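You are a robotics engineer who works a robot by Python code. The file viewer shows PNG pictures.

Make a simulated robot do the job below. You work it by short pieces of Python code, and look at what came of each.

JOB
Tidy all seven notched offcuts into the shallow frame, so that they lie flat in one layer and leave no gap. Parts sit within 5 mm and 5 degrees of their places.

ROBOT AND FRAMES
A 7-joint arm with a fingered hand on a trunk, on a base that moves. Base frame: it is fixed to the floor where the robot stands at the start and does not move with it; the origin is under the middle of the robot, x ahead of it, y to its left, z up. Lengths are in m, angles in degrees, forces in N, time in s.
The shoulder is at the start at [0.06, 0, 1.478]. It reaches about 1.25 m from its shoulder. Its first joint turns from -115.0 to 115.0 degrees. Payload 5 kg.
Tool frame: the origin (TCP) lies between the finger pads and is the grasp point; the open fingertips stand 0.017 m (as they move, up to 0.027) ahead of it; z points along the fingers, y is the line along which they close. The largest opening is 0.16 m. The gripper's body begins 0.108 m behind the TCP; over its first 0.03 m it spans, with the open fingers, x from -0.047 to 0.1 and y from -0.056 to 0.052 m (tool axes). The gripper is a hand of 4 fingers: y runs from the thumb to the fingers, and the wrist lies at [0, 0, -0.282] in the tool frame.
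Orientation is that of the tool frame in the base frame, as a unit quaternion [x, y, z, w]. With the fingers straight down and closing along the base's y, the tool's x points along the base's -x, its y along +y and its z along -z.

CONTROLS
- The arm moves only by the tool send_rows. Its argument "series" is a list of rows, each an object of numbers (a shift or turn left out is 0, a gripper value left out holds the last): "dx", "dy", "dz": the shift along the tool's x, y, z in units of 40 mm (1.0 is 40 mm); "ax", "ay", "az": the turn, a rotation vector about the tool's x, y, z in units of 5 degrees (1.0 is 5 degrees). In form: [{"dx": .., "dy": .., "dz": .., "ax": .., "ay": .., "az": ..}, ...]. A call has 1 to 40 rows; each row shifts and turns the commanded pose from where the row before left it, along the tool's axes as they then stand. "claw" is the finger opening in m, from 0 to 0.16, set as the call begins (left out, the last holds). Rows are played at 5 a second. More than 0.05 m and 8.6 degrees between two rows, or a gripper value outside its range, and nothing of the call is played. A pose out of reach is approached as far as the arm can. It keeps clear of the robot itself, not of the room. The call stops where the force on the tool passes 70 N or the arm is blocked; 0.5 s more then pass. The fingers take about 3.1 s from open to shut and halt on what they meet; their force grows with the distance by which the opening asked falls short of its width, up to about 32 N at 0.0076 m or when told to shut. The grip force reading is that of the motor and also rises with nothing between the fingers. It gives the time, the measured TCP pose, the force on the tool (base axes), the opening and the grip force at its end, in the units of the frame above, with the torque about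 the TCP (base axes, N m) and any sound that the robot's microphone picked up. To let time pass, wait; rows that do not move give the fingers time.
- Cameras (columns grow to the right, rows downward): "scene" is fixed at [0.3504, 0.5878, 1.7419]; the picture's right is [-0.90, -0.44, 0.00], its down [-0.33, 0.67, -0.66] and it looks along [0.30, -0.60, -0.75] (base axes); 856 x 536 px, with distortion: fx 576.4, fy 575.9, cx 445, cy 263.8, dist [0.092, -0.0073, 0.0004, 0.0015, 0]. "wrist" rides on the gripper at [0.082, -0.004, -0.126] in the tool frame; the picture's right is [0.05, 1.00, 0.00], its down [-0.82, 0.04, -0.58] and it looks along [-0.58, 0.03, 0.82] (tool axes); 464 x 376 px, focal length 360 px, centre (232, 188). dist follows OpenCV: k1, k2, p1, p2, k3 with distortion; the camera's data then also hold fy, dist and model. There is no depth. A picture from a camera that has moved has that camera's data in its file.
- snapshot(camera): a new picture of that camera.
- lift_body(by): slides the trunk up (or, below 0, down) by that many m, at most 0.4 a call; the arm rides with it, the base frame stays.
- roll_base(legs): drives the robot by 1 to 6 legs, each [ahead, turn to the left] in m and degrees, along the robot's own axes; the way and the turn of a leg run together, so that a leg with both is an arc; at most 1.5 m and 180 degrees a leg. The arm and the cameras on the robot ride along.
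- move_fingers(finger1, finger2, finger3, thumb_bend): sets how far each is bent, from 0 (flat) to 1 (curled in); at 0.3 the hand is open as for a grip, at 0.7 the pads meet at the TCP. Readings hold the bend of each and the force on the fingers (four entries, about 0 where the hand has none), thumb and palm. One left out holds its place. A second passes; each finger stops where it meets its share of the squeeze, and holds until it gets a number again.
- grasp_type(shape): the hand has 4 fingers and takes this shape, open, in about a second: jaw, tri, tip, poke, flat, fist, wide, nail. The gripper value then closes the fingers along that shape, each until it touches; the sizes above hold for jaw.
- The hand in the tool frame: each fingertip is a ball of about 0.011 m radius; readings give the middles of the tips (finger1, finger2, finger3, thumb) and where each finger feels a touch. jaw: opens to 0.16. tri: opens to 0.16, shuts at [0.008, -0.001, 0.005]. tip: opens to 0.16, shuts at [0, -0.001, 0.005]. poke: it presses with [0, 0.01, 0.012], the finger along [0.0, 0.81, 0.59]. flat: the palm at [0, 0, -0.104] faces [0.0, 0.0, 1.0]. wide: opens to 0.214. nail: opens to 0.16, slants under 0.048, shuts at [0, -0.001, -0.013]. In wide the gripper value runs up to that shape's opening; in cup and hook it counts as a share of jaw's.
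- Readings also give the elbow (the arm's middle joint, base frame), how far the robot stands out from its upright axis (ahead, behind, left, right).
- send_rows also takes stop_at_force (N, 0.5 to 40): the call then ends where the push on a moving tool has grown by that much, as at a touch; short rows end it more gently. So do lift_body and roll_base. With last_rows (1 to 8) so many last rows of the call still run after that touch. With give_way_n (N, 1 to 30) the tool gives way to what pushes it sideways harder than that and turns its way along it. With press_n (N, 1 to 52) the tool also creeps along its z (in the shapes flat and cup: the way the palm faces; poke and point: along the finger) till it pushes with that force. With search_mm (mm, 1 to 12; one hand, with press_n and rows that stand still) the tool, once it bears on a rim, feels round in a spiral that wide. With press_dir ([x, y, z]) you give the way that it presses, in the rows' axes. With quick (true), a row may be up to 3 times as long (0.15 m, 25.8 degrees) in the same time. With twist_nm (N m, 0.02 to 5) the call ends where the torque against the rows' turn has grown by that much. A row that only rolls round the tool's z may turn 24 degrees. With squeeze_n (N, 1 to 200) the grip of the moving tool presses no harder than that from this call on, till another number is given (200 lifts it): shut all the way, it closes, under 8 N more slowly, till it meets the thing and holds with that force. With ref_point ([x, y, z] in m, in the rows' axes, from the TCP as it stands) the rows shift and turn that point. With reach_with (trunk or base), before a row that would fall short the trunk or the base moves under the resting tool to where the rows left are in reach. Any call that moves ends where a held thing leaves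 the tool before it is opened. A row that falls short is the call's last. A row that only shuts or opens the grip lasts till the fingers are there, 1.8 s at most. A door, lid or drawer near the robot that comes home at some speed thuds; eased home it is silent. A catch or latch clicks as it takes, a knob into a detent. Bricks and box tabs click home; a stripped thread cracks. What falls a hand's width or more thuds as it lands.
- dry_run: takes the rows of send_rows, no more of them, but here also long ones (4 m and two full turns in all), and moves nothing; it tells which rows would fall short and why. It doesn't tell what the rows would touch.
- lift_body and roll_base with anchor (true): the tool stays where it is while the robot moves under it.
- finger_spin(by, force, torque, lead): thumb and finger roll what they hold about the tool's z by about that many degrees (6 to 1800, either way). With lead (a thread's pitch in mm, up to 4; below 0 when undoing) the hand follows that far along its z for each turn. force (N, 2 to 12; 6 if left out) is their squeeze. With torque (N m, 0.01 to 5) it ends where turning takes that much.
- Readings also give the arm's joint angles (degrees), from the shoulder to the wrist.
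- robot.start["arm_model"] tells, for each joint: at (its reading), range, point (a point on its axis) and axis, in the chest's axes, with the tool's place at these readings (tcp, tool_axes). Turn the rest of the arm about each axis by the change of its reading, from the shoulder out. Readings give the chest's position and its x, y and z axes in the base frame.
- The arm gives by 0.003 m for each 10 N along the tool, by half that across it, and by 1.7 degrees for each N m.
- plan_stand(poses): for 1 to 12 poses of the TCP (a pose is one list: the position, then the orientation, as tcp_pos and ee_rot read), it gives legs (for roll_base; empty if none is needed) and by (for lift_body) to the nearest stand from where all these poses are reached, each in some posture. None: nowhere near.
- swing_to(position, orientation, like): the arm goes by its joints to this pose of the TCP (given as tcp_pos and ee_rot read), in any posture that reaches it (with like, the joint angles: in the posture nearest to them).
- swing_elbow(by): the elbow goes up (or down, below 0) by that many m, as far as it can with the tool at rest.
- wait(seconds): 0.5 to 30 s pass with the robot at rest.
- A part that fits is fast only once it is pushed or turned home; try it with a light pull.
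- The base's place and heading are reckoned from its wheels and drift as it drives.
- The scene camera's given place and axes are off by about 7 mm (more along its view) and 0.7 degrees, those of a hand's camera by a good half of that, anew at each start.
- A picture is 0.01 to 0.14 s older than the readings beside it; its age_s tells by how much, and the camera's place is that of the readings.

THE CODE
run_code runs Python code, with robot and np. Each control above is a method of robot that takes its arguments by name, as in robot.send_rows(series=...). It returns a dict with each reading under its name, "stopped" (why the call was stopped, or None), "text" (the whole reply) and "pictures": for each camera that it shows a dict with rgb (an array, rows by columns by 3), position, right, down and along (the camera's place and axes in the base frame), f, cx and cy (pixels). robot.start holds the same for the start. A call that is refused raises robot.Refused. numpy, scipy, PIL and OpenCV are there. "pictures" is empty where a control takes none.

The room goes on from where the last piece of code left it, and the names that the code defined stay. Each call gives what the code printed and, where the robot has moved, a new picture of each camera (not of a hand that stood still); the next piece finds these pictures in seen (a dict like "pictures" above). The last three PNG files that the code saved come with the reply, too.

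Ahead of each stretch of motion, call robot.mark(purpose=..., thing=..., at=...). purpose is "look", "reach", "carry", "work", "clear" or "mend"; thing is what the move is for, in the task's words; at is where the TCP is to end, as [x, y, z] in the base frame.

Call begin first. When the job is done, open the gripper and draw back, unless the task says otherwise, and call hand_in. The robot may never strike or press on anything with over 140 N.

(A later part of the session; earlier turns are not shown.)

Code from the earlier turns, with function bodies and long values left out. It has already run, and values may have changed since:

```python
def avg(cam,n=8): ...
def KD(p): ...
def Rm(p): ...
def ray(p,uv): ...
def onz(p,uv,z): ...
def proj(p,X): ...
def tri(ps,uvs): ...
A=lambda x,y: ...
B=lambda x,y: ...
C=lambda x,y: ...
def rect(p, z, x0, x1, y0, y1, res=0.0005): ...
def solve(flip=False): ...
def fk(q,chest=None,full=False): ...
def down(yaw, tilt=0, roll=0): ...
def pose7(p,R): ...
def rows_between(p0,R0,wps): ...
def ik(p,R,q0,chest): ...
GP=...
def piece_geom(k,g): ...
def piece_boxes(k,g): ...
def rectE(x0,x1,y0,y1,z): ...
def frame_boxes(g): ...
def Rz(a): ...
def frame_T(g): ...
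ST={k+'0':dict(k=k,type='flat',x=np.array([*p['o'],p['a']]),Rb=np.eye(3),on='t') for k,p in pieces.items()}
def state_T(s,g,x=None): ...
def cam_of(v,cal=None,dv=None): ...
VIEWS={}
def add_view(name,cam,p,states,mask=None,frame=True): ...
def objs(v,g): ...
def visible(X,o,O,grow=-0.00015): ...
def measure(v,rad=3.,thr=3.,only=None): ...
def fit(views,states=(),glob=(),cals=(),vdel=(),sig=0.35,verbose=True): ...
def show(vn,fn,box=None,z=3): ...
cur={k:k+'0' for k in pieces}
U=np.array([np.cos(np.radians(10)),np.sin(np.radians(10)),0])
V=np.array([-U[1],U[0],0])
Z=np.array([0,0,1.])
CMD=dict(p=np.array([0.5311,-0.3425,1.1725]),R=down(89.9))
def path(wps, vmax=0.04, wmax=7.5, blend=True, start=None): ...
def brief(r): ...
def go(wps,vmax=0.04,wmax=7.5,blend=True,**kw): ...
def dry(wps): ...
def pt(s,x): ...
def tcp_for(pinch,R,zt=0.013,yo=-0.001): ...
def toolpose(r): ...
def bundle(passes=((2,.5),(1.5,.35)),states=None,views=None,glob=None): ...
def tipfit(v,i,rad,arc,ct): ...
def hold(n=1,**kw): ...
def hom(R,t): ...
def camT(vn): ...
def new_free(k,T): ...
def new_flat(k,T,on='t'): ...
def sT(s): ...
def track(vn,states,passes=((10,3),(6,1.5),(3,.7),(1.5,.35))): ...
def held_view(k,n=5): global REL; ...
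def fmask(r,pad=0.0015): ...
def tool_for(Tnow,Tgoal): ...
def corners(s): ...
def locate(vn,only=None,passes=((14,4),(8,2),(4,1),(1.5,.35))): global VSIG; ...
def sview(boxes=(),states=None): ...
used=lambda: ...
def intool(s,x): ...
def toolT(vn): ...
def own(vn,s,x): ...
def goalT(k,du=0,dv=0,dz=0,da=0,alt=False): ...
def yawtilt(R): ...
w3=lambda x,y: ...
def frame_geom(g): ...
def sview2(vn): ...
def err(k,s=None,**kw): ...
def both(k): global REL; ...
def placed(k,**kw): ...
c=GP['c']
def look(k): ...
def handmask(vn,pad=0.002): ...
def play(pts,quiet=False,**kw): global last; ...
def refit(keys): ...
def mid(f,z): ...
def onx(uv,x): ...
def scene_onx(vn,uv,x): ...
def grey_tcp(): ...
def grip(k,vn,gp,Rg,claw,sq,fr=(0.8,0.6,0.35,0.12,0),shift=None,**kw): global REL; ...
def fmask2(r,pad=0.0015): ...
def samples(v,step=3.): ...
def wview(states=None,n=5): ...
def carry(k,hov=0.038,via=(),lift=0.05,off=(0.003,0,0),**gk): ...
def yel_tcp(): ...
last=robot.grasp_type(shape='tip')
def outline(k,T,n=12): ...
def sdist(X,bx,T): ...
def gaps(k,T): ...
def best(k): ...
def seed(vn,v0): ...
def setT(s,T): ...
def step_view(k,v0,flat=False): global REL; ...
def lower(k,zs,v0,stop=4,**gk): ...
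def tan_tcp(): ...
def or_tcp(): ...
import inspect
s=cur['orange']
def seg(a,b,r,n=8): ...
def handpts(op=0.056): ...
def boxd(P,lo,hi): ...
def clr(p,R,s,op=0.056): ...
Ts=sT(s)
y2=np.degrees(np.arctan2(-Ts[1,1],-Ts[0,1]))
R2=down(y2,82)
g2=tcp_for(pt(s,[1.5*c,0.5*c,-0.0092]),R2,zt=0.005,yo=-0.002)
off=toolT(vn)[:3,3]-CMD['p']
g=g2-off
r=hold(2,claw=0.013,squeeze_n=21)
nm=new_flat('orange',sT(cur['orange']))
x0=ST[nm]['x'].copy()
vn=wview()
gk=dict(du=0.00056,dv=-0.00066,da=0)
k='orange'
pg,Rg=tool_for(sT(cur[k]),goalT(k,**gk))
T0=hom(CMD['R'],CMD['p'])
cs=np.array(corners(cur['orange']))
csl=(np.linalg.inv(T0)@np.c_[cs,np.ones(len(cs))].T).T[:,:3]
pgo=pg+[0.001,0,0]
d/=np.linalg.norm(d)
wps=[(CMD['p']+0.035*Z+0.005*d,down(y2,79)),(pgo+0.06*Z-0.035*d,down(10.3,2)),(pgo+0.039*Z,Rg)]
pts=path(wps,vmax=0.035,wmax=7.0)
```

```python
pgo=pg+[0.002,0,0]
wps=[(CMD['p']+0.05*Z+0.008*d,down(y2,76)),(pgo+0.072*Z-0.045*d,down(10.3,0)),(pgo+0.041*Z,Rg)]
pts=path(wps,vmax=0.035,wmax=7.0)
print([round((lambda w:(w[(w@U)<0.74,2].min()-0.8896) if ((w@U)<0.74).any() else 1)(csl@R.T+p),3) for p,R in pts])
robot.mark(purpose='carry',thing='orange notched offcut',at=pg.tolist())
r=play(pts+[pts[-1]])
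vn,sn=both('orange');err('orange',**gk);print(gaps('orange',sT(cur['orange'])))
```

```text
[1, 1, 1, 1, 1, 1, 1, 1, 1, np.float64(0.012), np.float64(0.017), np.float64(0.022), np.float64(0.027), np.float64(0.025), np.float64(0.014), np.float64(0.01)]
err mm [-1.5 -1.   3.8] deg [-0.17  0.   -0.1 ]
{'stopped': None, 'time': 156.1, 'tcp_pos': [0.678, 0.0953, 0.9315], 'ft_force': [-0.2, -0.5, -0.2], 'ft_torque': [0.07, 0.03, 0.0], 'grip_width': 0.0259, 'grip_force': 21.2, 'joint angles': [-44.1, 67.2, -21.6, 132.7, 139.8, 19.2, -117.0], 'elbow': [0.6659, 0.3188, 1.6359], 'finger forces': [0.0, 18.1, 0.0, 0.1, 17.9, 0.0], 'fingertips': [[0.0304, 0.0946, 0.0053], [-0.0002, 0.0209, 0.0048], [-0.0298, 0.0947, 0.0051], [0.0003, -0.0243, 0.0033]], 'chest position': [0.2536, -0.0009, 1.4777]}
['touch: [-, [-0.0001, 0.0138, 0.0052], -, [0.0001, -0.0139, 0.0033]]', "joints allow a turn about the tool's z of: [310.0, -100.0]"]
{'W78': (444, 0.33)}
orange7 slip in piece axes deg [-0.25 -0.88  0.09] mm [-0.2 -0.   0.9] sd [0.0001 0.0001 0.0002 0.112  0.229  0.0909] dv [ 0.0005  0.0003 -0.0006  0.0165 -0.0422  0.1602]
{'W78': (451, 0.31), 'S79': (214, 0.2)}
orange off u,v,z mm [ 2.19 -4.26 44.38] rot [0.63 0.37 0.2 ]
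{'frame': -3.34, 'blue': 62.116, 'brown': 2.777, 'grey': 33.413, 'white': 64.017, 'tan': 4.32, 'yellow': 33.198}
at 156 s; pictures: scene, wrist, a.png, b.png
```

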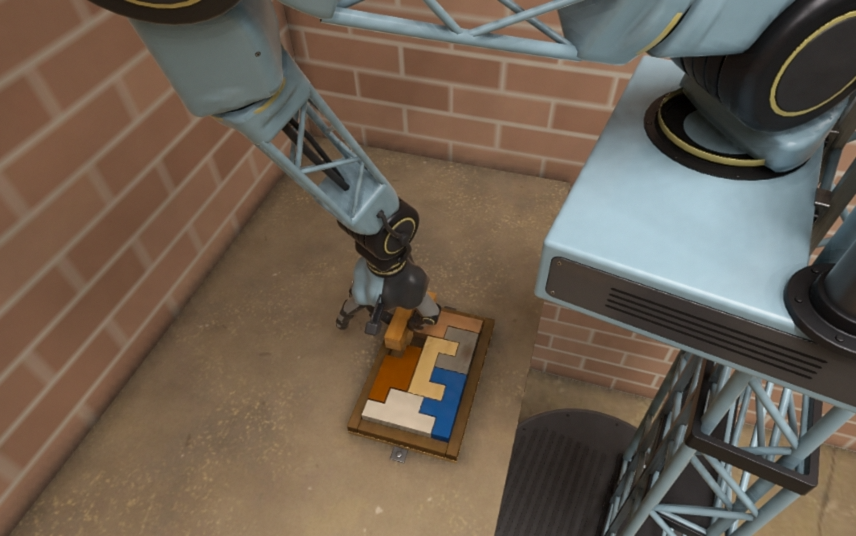

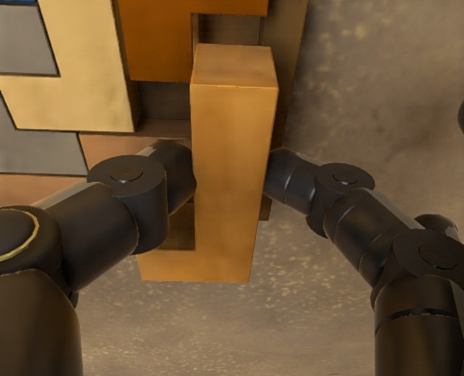

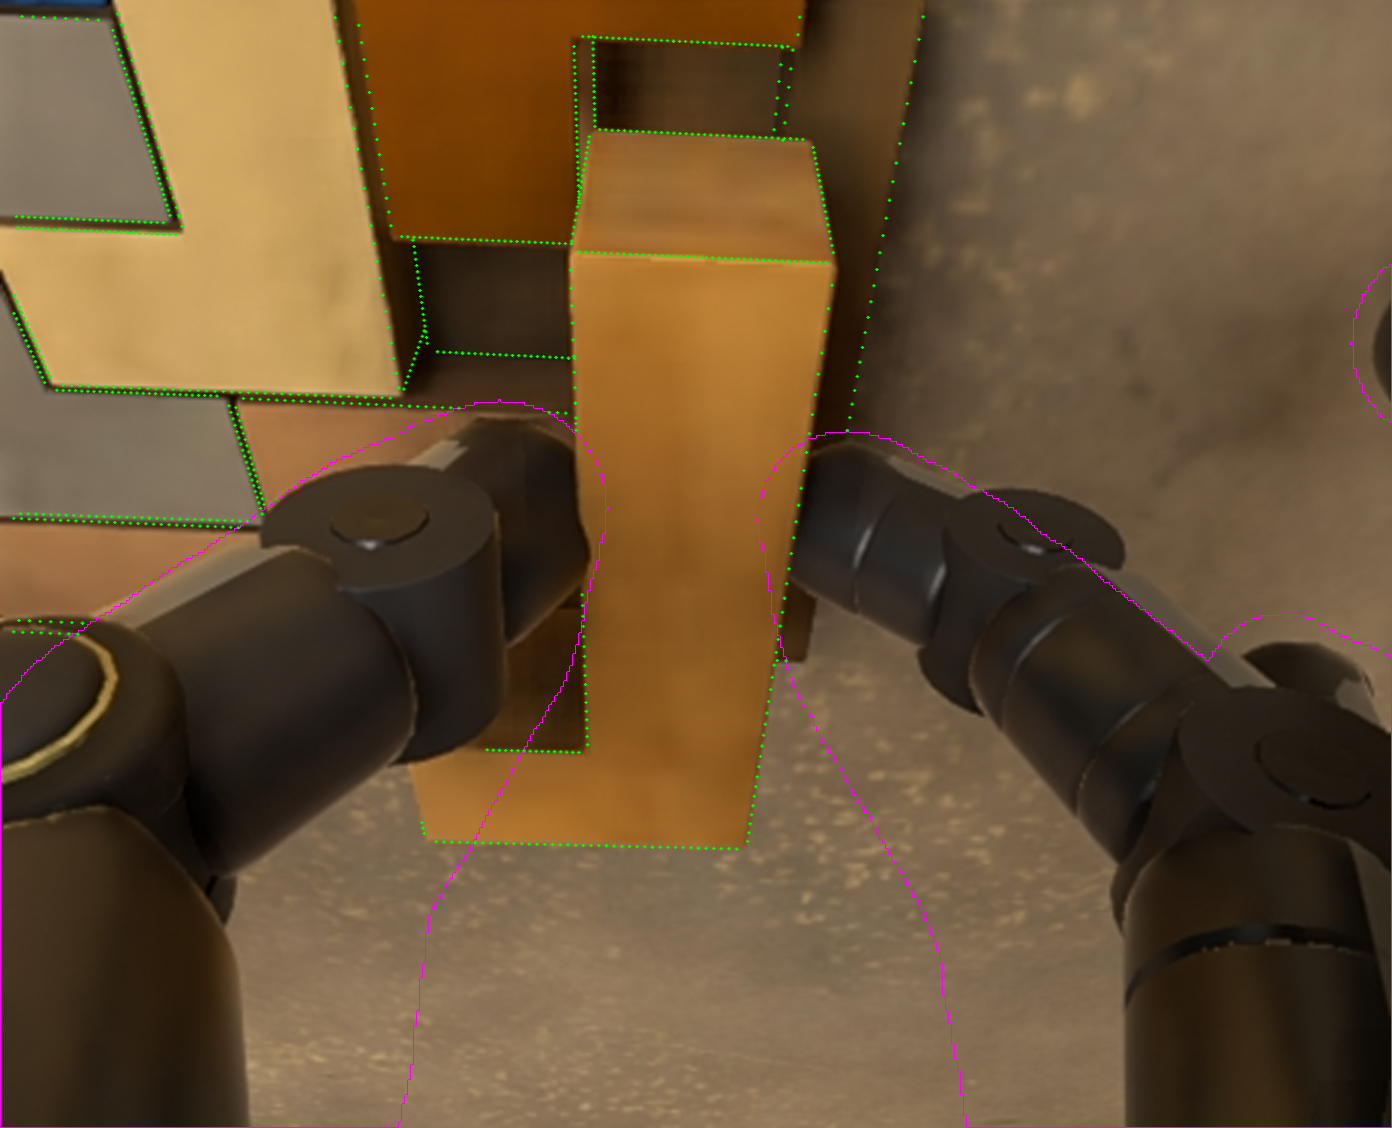

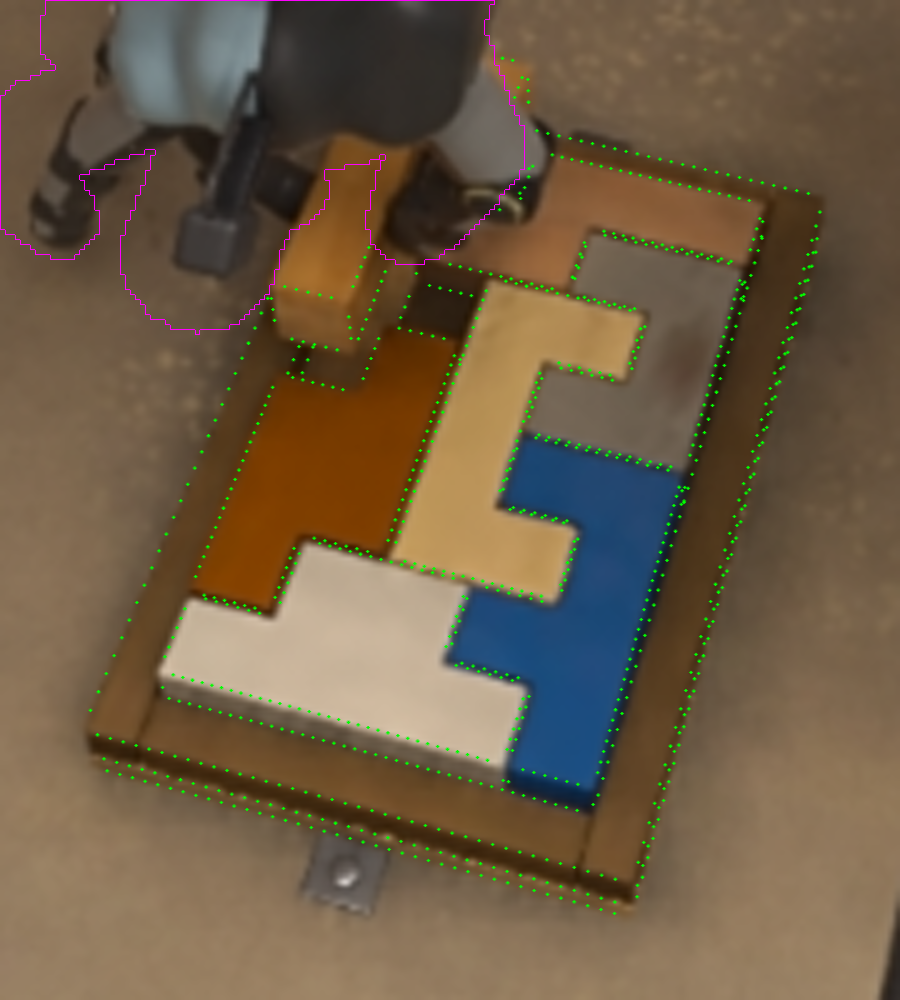

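```python
vn,sn=lower('orange',[0.039,0.036,0.034],vn,**gk);err('orange',**gk)
print([(own(vn,cur['orange'],t)*1000).round(1).tolist() for t in last['fingertips']])
```

```text
err mm [-3.8  0.8  2.8] deg [-0.09  0.43  0.09]
{'stopped': None, 'time': 157.4, 'tcp_pos': [0.6728, 0.101, 0.9199], 'ft_force': [0.0, -0.5, -0.3], 'ft_torque': [-0.02, 0.0, 0.0], 'grip_width': 0.0259, 'grip_force': 21.1, 'joint angles': [-45.4, 69.0, -21.4, 131.9, 141.8, 19.7, -117.2], 'elbow': [0.6595, 0.3319, 1.6202], 'finger forces': [0.1, 18.0, 0.0, 0.0, 18.0, 0.0], 'fingertips': [[0.0304, 0.0946, 0.0053], [-0.0002, 0.0209, 0.0048], [-0.0298, 0.0947, 0.0051], [0.0003, -0.0243, 0.0033]], 'chest position': [0.2527, -0.0009, 1.4795]}
['touch: [-, [0.0007, 0.0141, 0.005], -, [0.0001, -0.0143, 0.0039]]', "joints allow a turn about the tool's z of: [310.0, -100.0]"]
orange off u,v,z mm [ 0.02 -0.12 33.47] rot [0.25 0.21 0.02]
{'frame': 1.552, 'blue': 59.479, 'brown': 0.344, 'grey': 30.249, 'white': 59.422, 'tan': 1.291, 'yellow': 30.396} [-0.0003 -0.0002  0.     -0.0321  0.0076  0.0313]
orange off u,v,z mm [-0.54  0.54 33.47] rot [0.25 0.21 0.02]
[[13.6, -81.8, -4.0], [43.5, -8.0, -8.7], [73.0, -81.7, -13.5], [42.7, 37.2, -9.7]]
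at 157 s; pictures: scene, wrist, a.png, b.png
```

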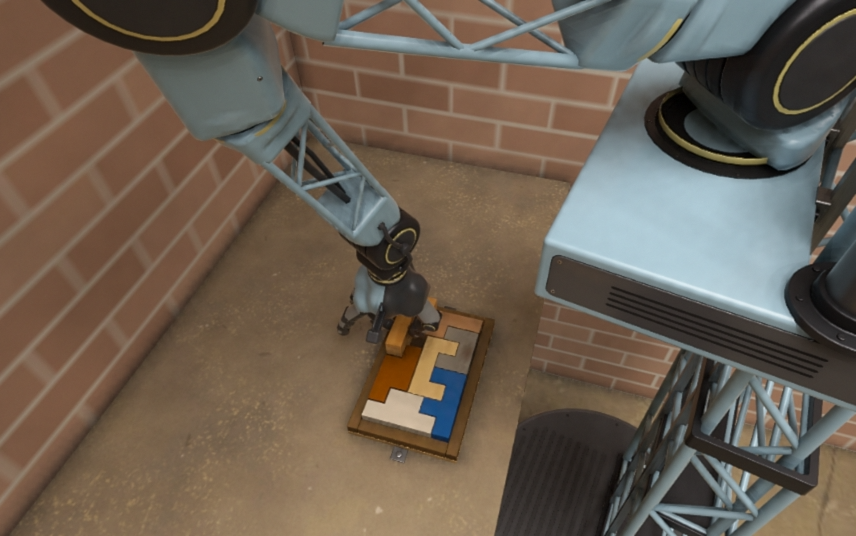

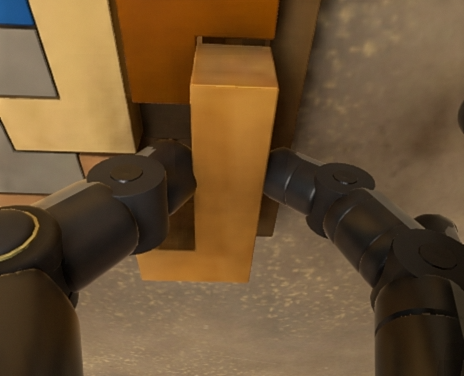

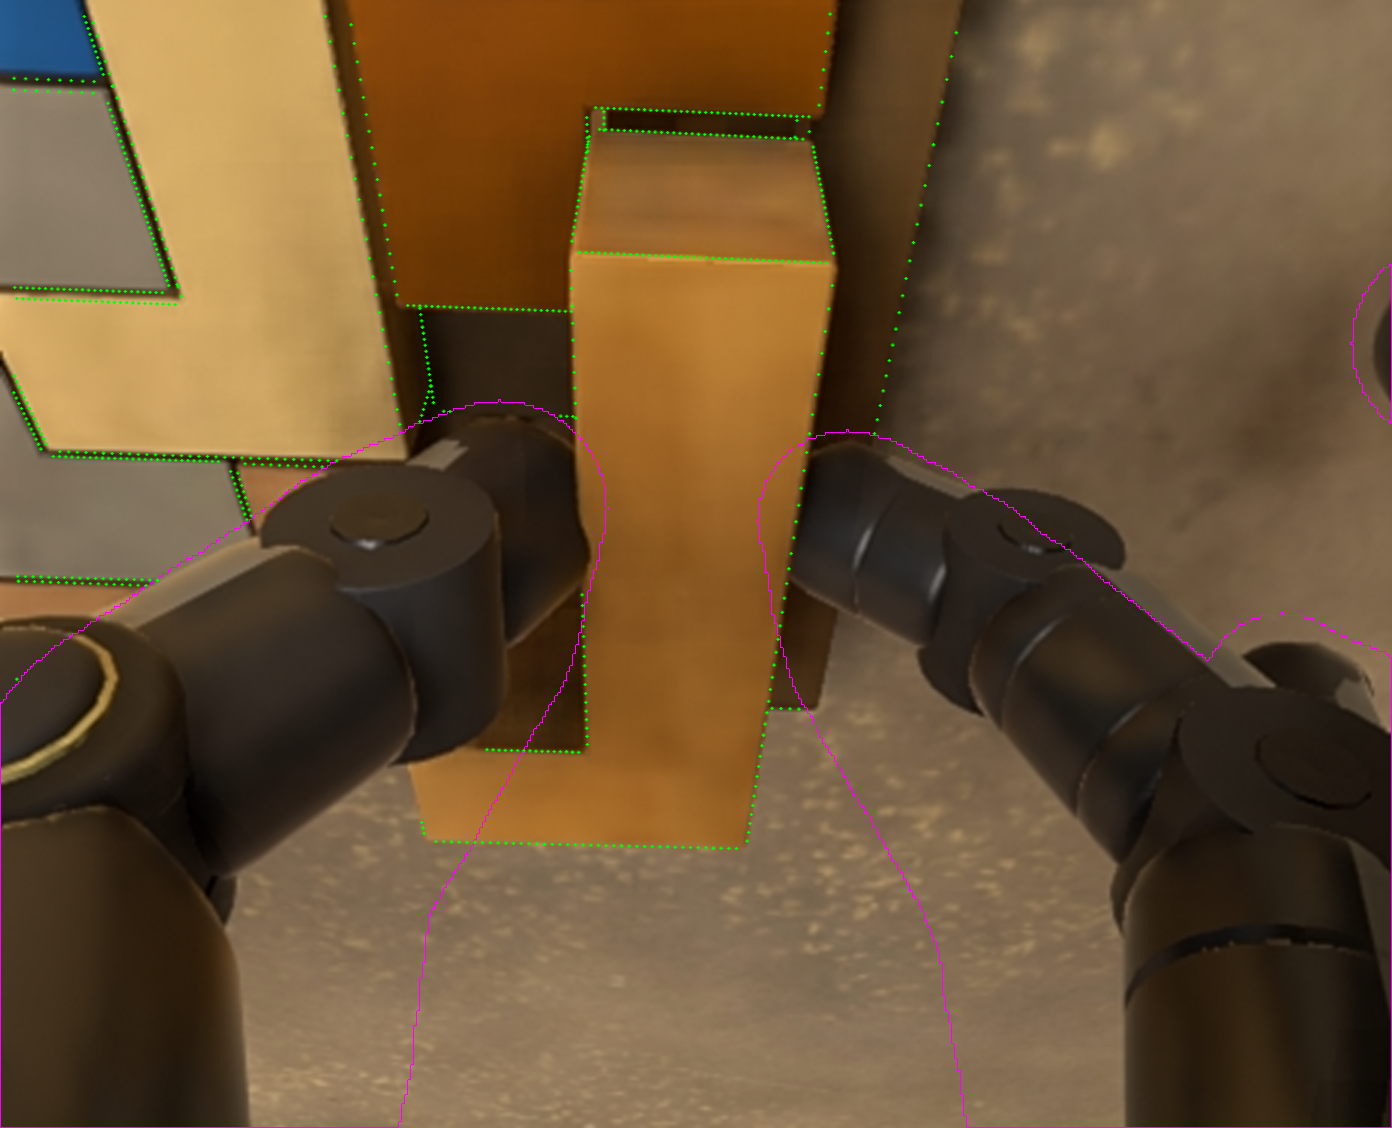

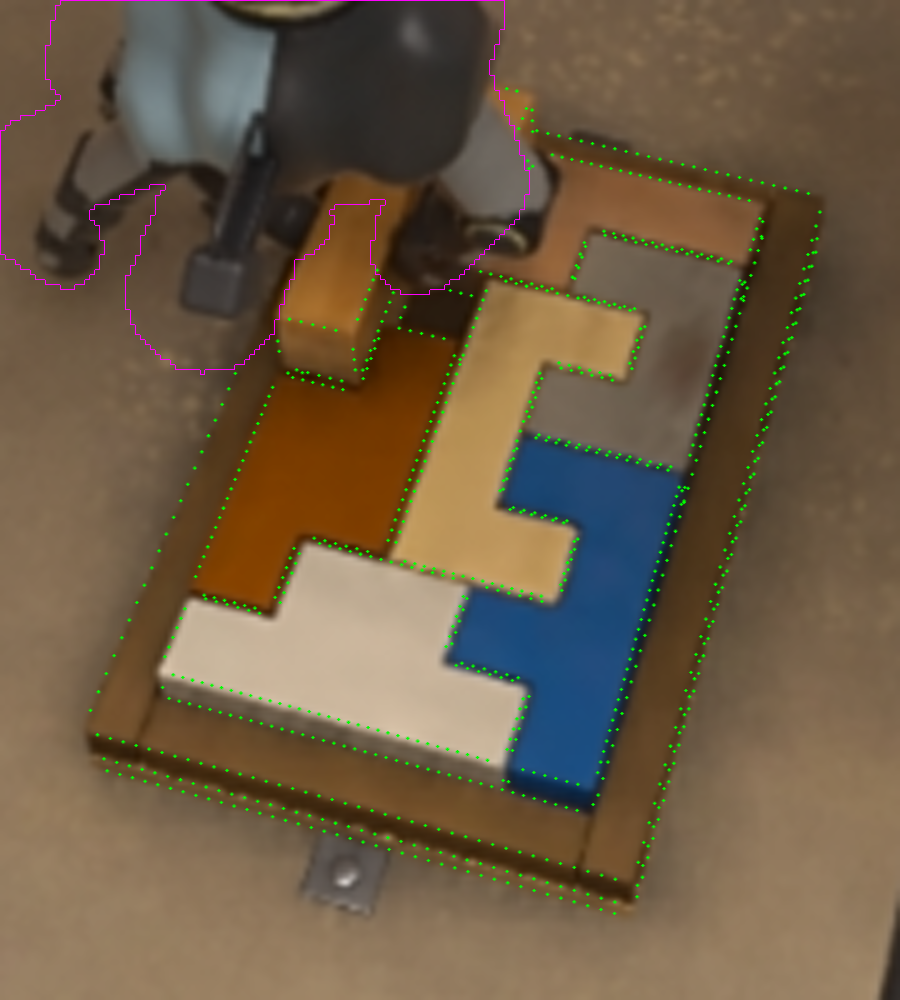

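```python
vn,sn=lower('orange',[0.033,0.030,0.025,0.020],vn,stop=3,du=0.0009,dv=-0.001,da=0);err('orange',**gk)
print([(own(vn,cur['orange'],t)*1000).round(1).tolist() for t in last['fingertips']])
```

```text
err mm [-3.1 -0.   2.8] deg [0.08 0.28 0.14]
{'stopped': None, 'time': 158.9, 'tcp_pos': [0.6745, 0.0995, 0.9063], 'ft_force': [0.5, 0.6, -0.7], 'ft_torque': [0.04, -0.03, 0.0], 'grip_width': 0.0259, 'grip_force': 21.1, 'joint angles': [-46.1, 71.1, -21.7, 130.7, 142.5, 20.8, -116.7], 'elbow': [0.6602, 0.3389, 1.6005], 'finger forces': [0.0, 18.0, 0.1, 0.0, 18.0, 0.1], 'fingertips': [[0.0304, 0.0946, 0.0053], [-0.0002, 0.0209, 0.0048], [-0.0298, 0.0947, 0.0051], [0.0003, -0.0243, 0.0033]], 'chest position': [0.2529, -0.001, 1.4795]}
['touch: [-, [0.0001, 0.0139, 0.0053], -, [0.0, -0.0141, 0.0027]]', "joints allow a turn about the tool's z of: [310.0, -100.0]"]
orange off u,v,z mm [ 1.38 -0.19 20.15] rot [0.49 0.   0.11]
{'frame': 0.12, 'blue': 60.861, 'brown': 1.572, 'grey': 31.762, 'white': 59.542, 'tan': 1.355, 'yellow': 30.618} [ 0.0002 -0.      0.0001 -0.005  -0.0225  0.1318]
orange off u,v,z mm [ 0.82  0.47 20.15] rot [0.49 0.   0.11]
[[14.2, -81.9, -3.3], [44.1, -8.1, -8.0], [73.6, -81.8, -13.1], [43.3, 37.1, -9.0]]
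at 159 s; pictures: scene, wrist, a.png, b.png
```

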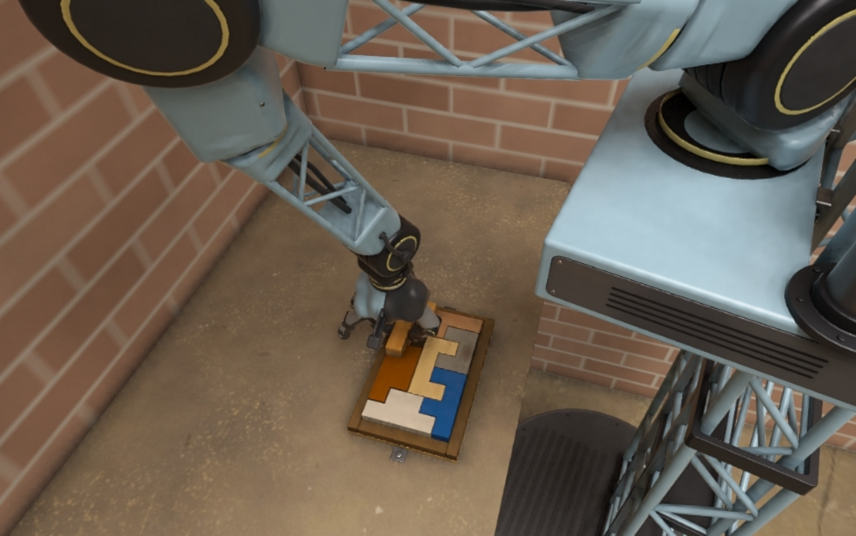

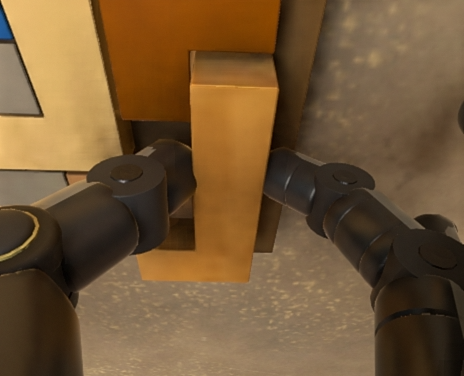

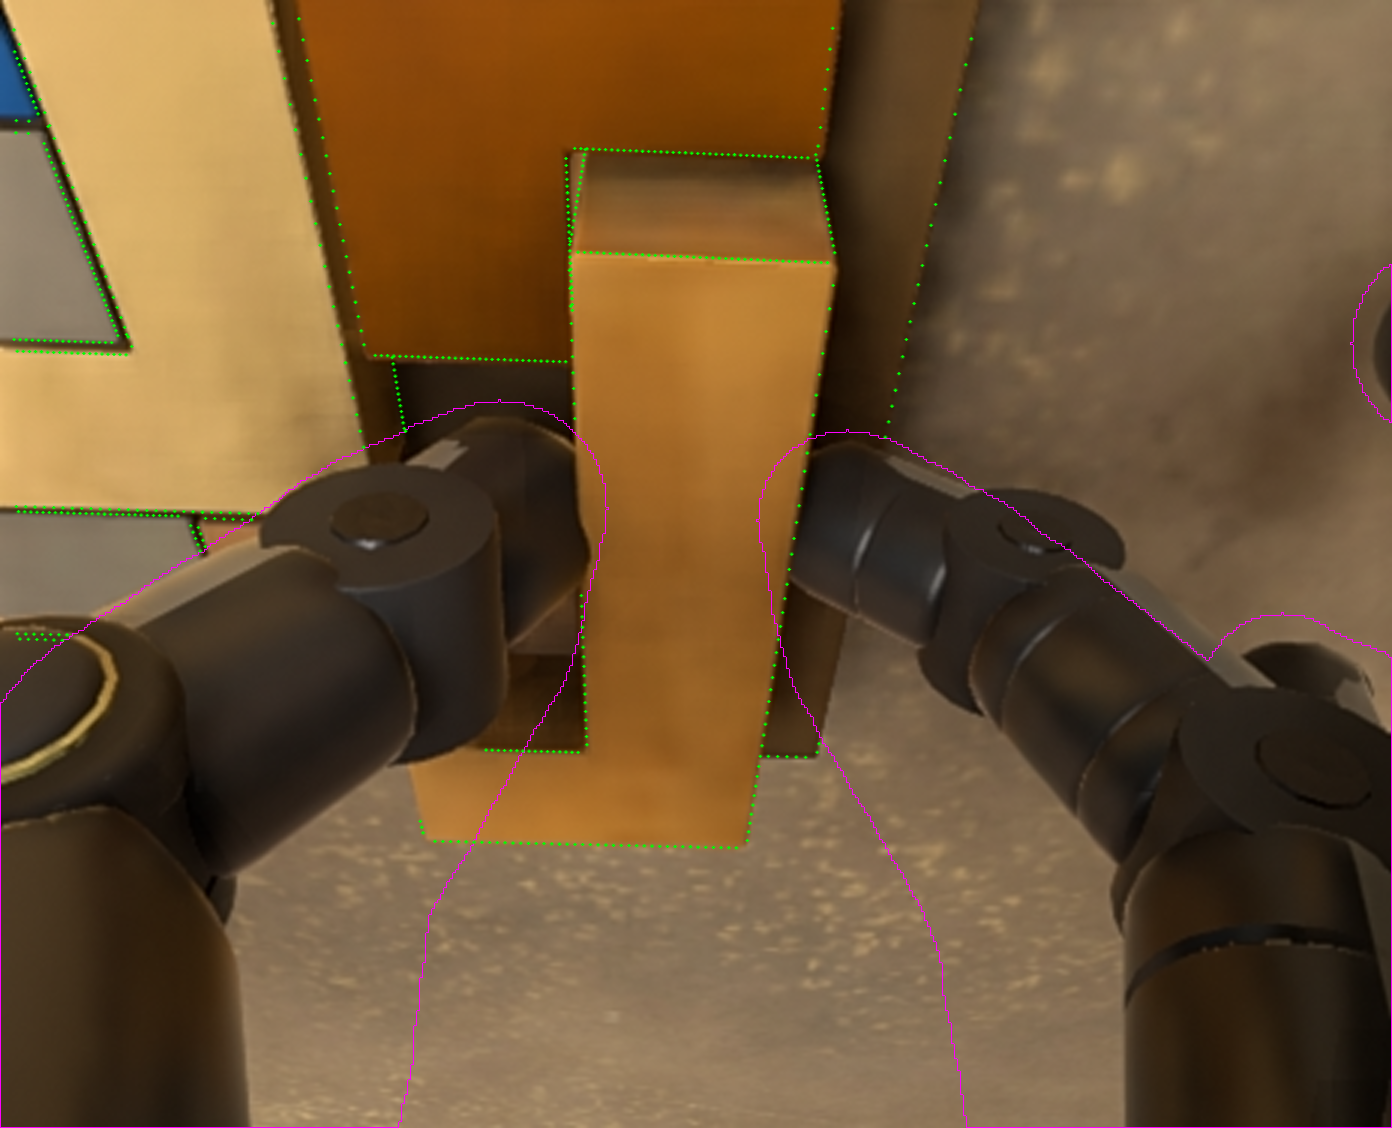

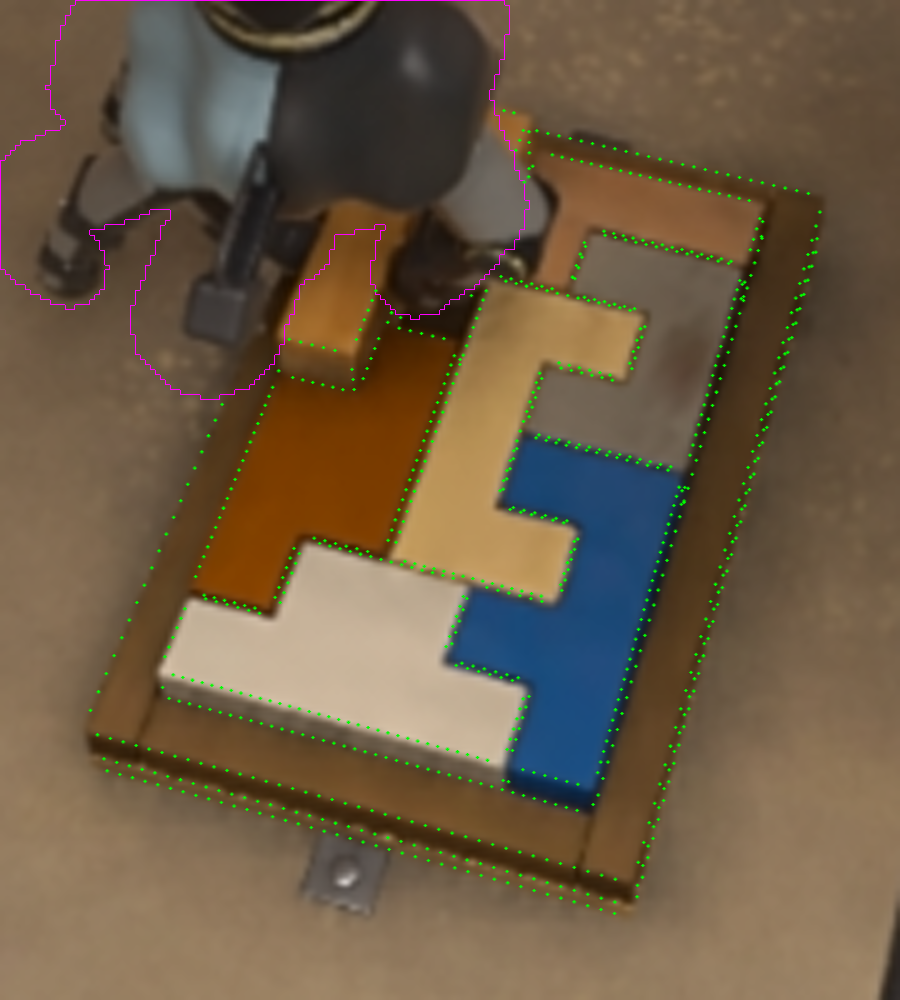

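```python
vn,sn=lower('orange',[0.0195,0.018,0.014,0.010,0.008],vn,stop=3,du=0.0002,dv=-0.0004,da=0);err('orange',**gk)
print([(own(vn,cur['orange'],t)*1000).round(1).tolist() for t in last['fingertips']]);print(last['stopped'])
```

```text
time: 160.2
tcp_pos: [0.6736, 0.1007, 0.903]
ee_rot: [0.64, 0.764, -0.048, 0.066]
ft_force: [0.4, 0.1, 0.8]
ft_torque: [-0.02, 0.01, 0.0]
grip_width: 0.0259
grip_force: 21.0
shape: tip
bend: [0.27, 0.65, 0.27, 0.63]
finger forces: [0.0, 18.4, 0.0, 0.0, 18.3, 0.0]
fingertips: [[0.0304, 0.0946, 0.0053], [-0.0002, 0.0209, 0.0048], [-0.0298, 0.0947, 0.0051], [0.0003, -0.0243, 0.0033]]
touch: [-, [0.0, 0.0144, 0.0043], -, [-0.0005, -0.014, 0.003]]
joint angles: [-46.5, 71.5, -21.6, 130.5, 143.8, 20.5, -117.4]
elbow: [0.6619, 0.3426, 1.6016]
joints allow a turn about the tool's z of: [310.0, -100.0]
trunk travel left (down, up): [-0.835, 0.155]
robot x, y, heading: [0.2524, -0.0005, 0.1]
stands out: [0.535, 0.31, 0.438, 0.35]
chest position: [0.2527, -0.0004, 1.4793]
chest axes: [[1.0, 0.0022, -0.0001], [-0.0022, 1.0, -0.0005], [0.0001, 0.0005, 1.0]]
stopped in row 4: the force on the tool changed by as much as was asked; the commanded pose now lies on the row's line, as far along as the tool got
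orange off u,v,z mm [ 0.64  0.47 17.75] rot [-1.42 -0.03 -0.08]
{'frame': 0.856, 'blue': 60.331, 'brown': 1.072, 'grey': 30.928, 'white': 59.025, 'tan': 0.792, 'yellow': 29.93} [ 0.0002 -0.0008 -0.0008 -0.0558  0.0178  0.0319]
orange off u,v,z mm [ 0.08  1.13 17.75] rot [-1.42 -0.03 -0.08]
[[13.9, -81.8, -4.2], [44.1, -8.0, -8.1], [73.5, -81.8, -12.7], [43.3, 37.2, -9.0]]
stopped in row 4: the force on the tool changed by as much as was asked; the commanded pose now lies on the row's line, as far along as the tool got
at 160 s; pictures: scene, wrist, a.png, b.png
```

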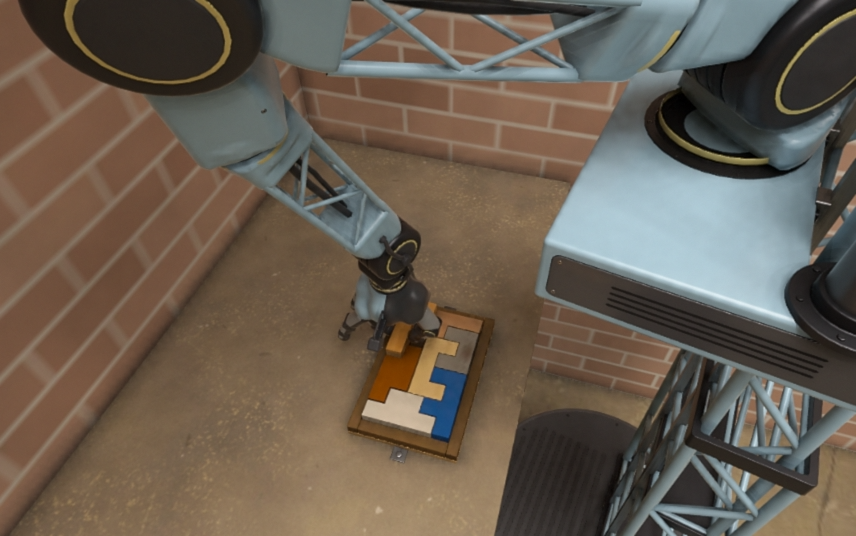

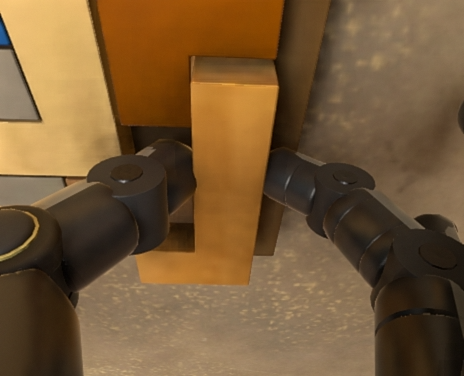

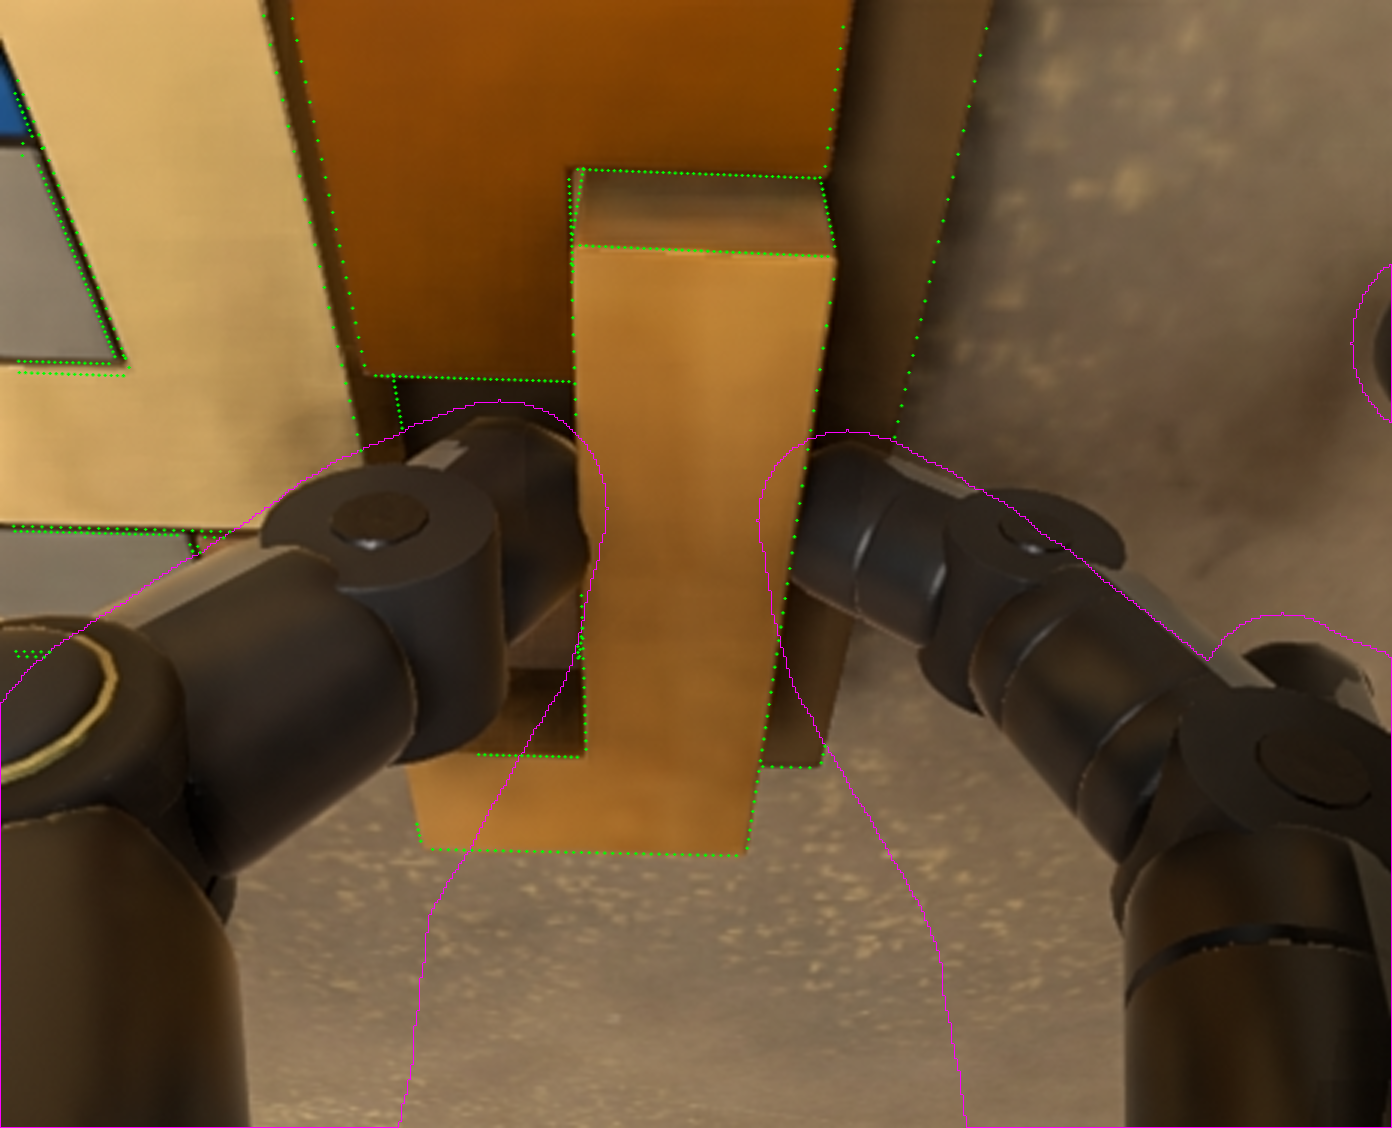

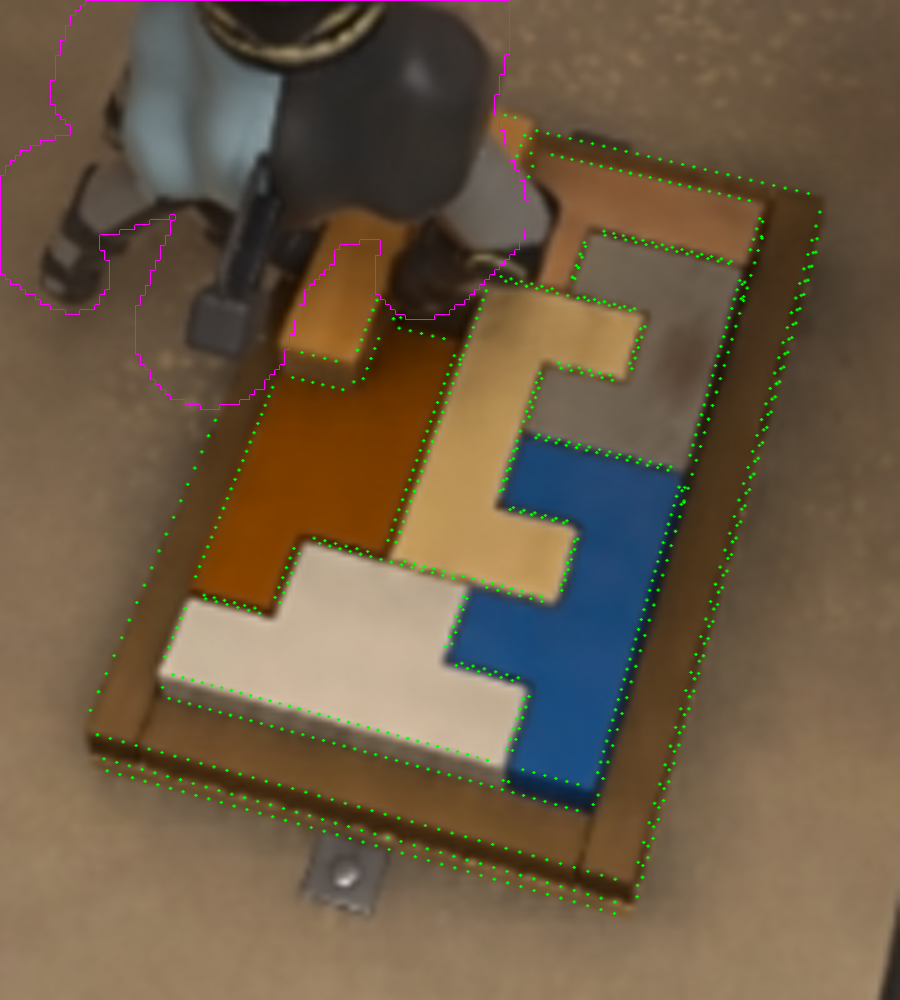

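```python
print(GP);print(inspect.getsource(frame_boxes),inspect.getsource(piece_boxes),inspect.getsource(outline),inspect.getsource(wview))
F=np.linalg.inv(hom(*frame_T(GP)))
for k_ in ['orange','tan','brown']:
    q=np.array(corners(cur[k_]));q=q@F[:3,:3].T+F[:3,3];print(k_);print(np.unique((q*1000).round(1),axis=0))
print(np.array(frame_boxes(GP)).round(4))
r=robot.snapshot(camera='wrist');print(r.keys())
```

```text
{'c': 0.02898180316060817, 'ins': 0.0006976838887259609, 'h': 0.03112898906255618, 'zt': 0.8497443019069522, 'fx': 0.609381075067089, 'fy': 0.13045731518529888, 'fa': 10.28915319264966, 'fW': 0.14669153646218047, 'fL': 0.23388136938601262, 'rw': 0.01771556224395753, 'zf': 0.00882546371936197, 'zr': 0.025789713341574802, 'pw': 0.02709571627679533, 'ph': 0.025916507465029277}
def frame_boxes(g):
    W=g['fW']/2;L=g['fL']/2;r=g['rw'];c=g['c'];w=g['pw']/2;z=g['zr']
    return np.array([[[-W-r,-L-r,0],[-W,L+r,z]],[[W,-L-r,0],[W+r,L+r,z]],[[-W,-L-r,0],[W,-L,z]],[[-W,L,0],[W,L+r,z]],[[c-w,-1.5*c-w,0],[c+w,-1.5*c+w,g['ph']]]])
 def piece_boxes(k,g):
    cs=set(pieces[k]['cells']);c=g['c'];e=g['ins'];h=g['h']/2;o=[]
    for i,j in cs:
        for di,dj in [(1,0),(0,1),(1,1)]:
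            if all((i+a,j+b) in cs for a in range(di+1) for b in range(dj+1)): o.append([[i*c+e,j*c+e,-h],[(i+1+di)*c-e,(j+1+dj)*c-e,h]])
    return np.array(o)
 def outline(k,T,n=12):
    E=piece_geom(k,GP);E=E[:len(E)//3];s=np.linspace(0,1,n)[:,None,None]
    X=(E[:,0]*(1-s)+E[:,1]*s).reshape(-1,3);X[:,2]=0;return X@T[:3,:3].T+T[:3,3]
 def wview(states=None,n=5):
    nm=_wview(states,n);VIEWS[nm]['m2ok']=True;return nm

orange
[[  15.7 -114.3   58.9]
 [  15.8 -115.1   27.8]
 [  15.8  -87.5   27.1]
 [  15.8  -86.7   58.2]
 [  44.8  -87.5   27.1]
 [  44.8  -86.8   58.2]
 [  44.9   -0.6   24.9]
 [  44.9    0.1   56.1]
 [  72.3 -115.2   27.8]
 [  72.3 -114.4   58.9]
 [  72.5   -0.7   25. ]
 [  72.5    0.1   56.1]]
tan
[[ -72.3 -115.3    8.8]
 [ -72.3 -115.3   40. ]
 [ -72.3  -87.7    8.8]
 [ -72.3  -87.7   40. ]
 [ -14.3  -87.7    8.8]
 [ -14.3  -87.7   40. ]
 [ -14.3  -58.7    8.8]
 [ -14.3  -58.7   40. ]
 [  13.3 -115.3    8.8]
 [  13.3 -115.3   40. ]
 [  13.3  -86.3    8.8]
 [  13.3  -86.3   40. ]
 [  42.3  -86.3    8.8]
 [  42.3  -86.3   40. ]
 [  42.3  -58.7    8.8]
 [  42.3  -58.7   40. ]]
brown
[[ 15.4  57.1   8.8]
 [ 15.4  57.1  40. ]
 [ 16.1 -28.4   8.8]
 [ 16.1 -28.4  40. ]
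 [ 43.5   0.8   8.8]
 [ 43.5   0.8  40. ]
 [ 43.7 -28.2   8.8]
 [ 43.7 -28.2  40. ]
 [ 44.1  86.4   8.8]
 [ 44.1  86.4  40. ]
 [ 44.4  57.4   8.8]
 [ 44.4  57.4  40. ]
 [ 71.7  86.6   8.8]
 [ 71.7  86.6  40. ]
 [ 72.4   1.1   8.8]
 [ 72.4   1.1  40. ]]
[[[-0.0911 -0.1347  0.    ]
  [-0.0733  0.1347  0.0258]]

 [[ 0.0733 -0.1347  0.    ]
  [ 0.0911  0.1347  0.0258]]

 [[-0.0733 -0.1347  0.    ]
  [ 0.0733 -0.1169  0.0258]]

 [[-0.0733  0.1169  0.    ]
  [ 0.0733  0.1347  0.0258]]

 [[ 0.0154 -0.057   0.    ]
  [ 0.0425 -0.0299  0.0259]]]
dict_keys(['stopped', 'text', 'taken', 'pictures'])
at 160 s; pictures: none, as the robot has not moved
```

```python
r=robot.wait(seconds=1.0);print(r['text'])
from PIL import Image
ims=[robot.snapshot(camera='wrist')['pictures']['wrist']['rgb'].astype(float) for _ in range(10)]
im=np.mean(ims,0);g=(im/255)**0.5*255
Image.fromarray(g[120:310,110:320].astype(np.uint8)).resize((1260,1140),Image.BICUBIC).save('a.png')
ims=[robot.snapshot(camera='scene')['pictures']['scene']['rgb'].astype(float) for _ in range(10)]
im=np.mean(ims,0);g=(im/255)**0.6*255
Image.fromarray(g[285:385,365:485].astype(np.uint8)).resize((1200,1000),Image.BICUBIC).save('b.png')
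```

```text
time: 161.2
tcp_pos: [0.6731, 0.0991, 0.9031]
ee_rot: [0.64, 0.764, -0.048, 0.066]
ft_force: [0.0, 0.3, -1.1]
mean force: [0.4, 0.86, 0.04]
ft_torque: [-0.02, 0.02, 0.01]
grip_width: 0.0259
grip_force: 21.0
shape: tip
bend: [0.27, 0.65, 0.27, 0.63]
finger forces: [0.1, 18.3, 0.0, 0.0, 18.1, 0.0]
fingertips: [[0.0304, 0.0946, 0.0053], [-0.0002, 0.0209, 0.0048], [-0.0298, 0.0947, 0.0051], [0.0003, -0.0243, 0.0033]]
touch: [-, [0.0005, 0.0141, 0.0049], -, [-0.0003, -0.0136, 0.0025]]
joint angles: [-46.6, 71.6, -21.6, 130.6, 143.9, 20.6, -117.3]
elbow: [0.6592, 0.3417, 1.5985]
trunk travel left (down, up): [-0.835, 0.155]
robot x, y, heading: [0.2524, -0.0005, 0.1]
stands out: [0.534, 0.31, 0.438, 0.35]
chest position: [0.2527, -0.0008, 1.4793]
chest axes: [[1.0, 0.0021, -0.0001], [-0.0021, 1.0, -0.0003], [0.0001, 0.0003, 1.0]]
at 161 s; pictures: scene, wrist, a.png, b.png
```

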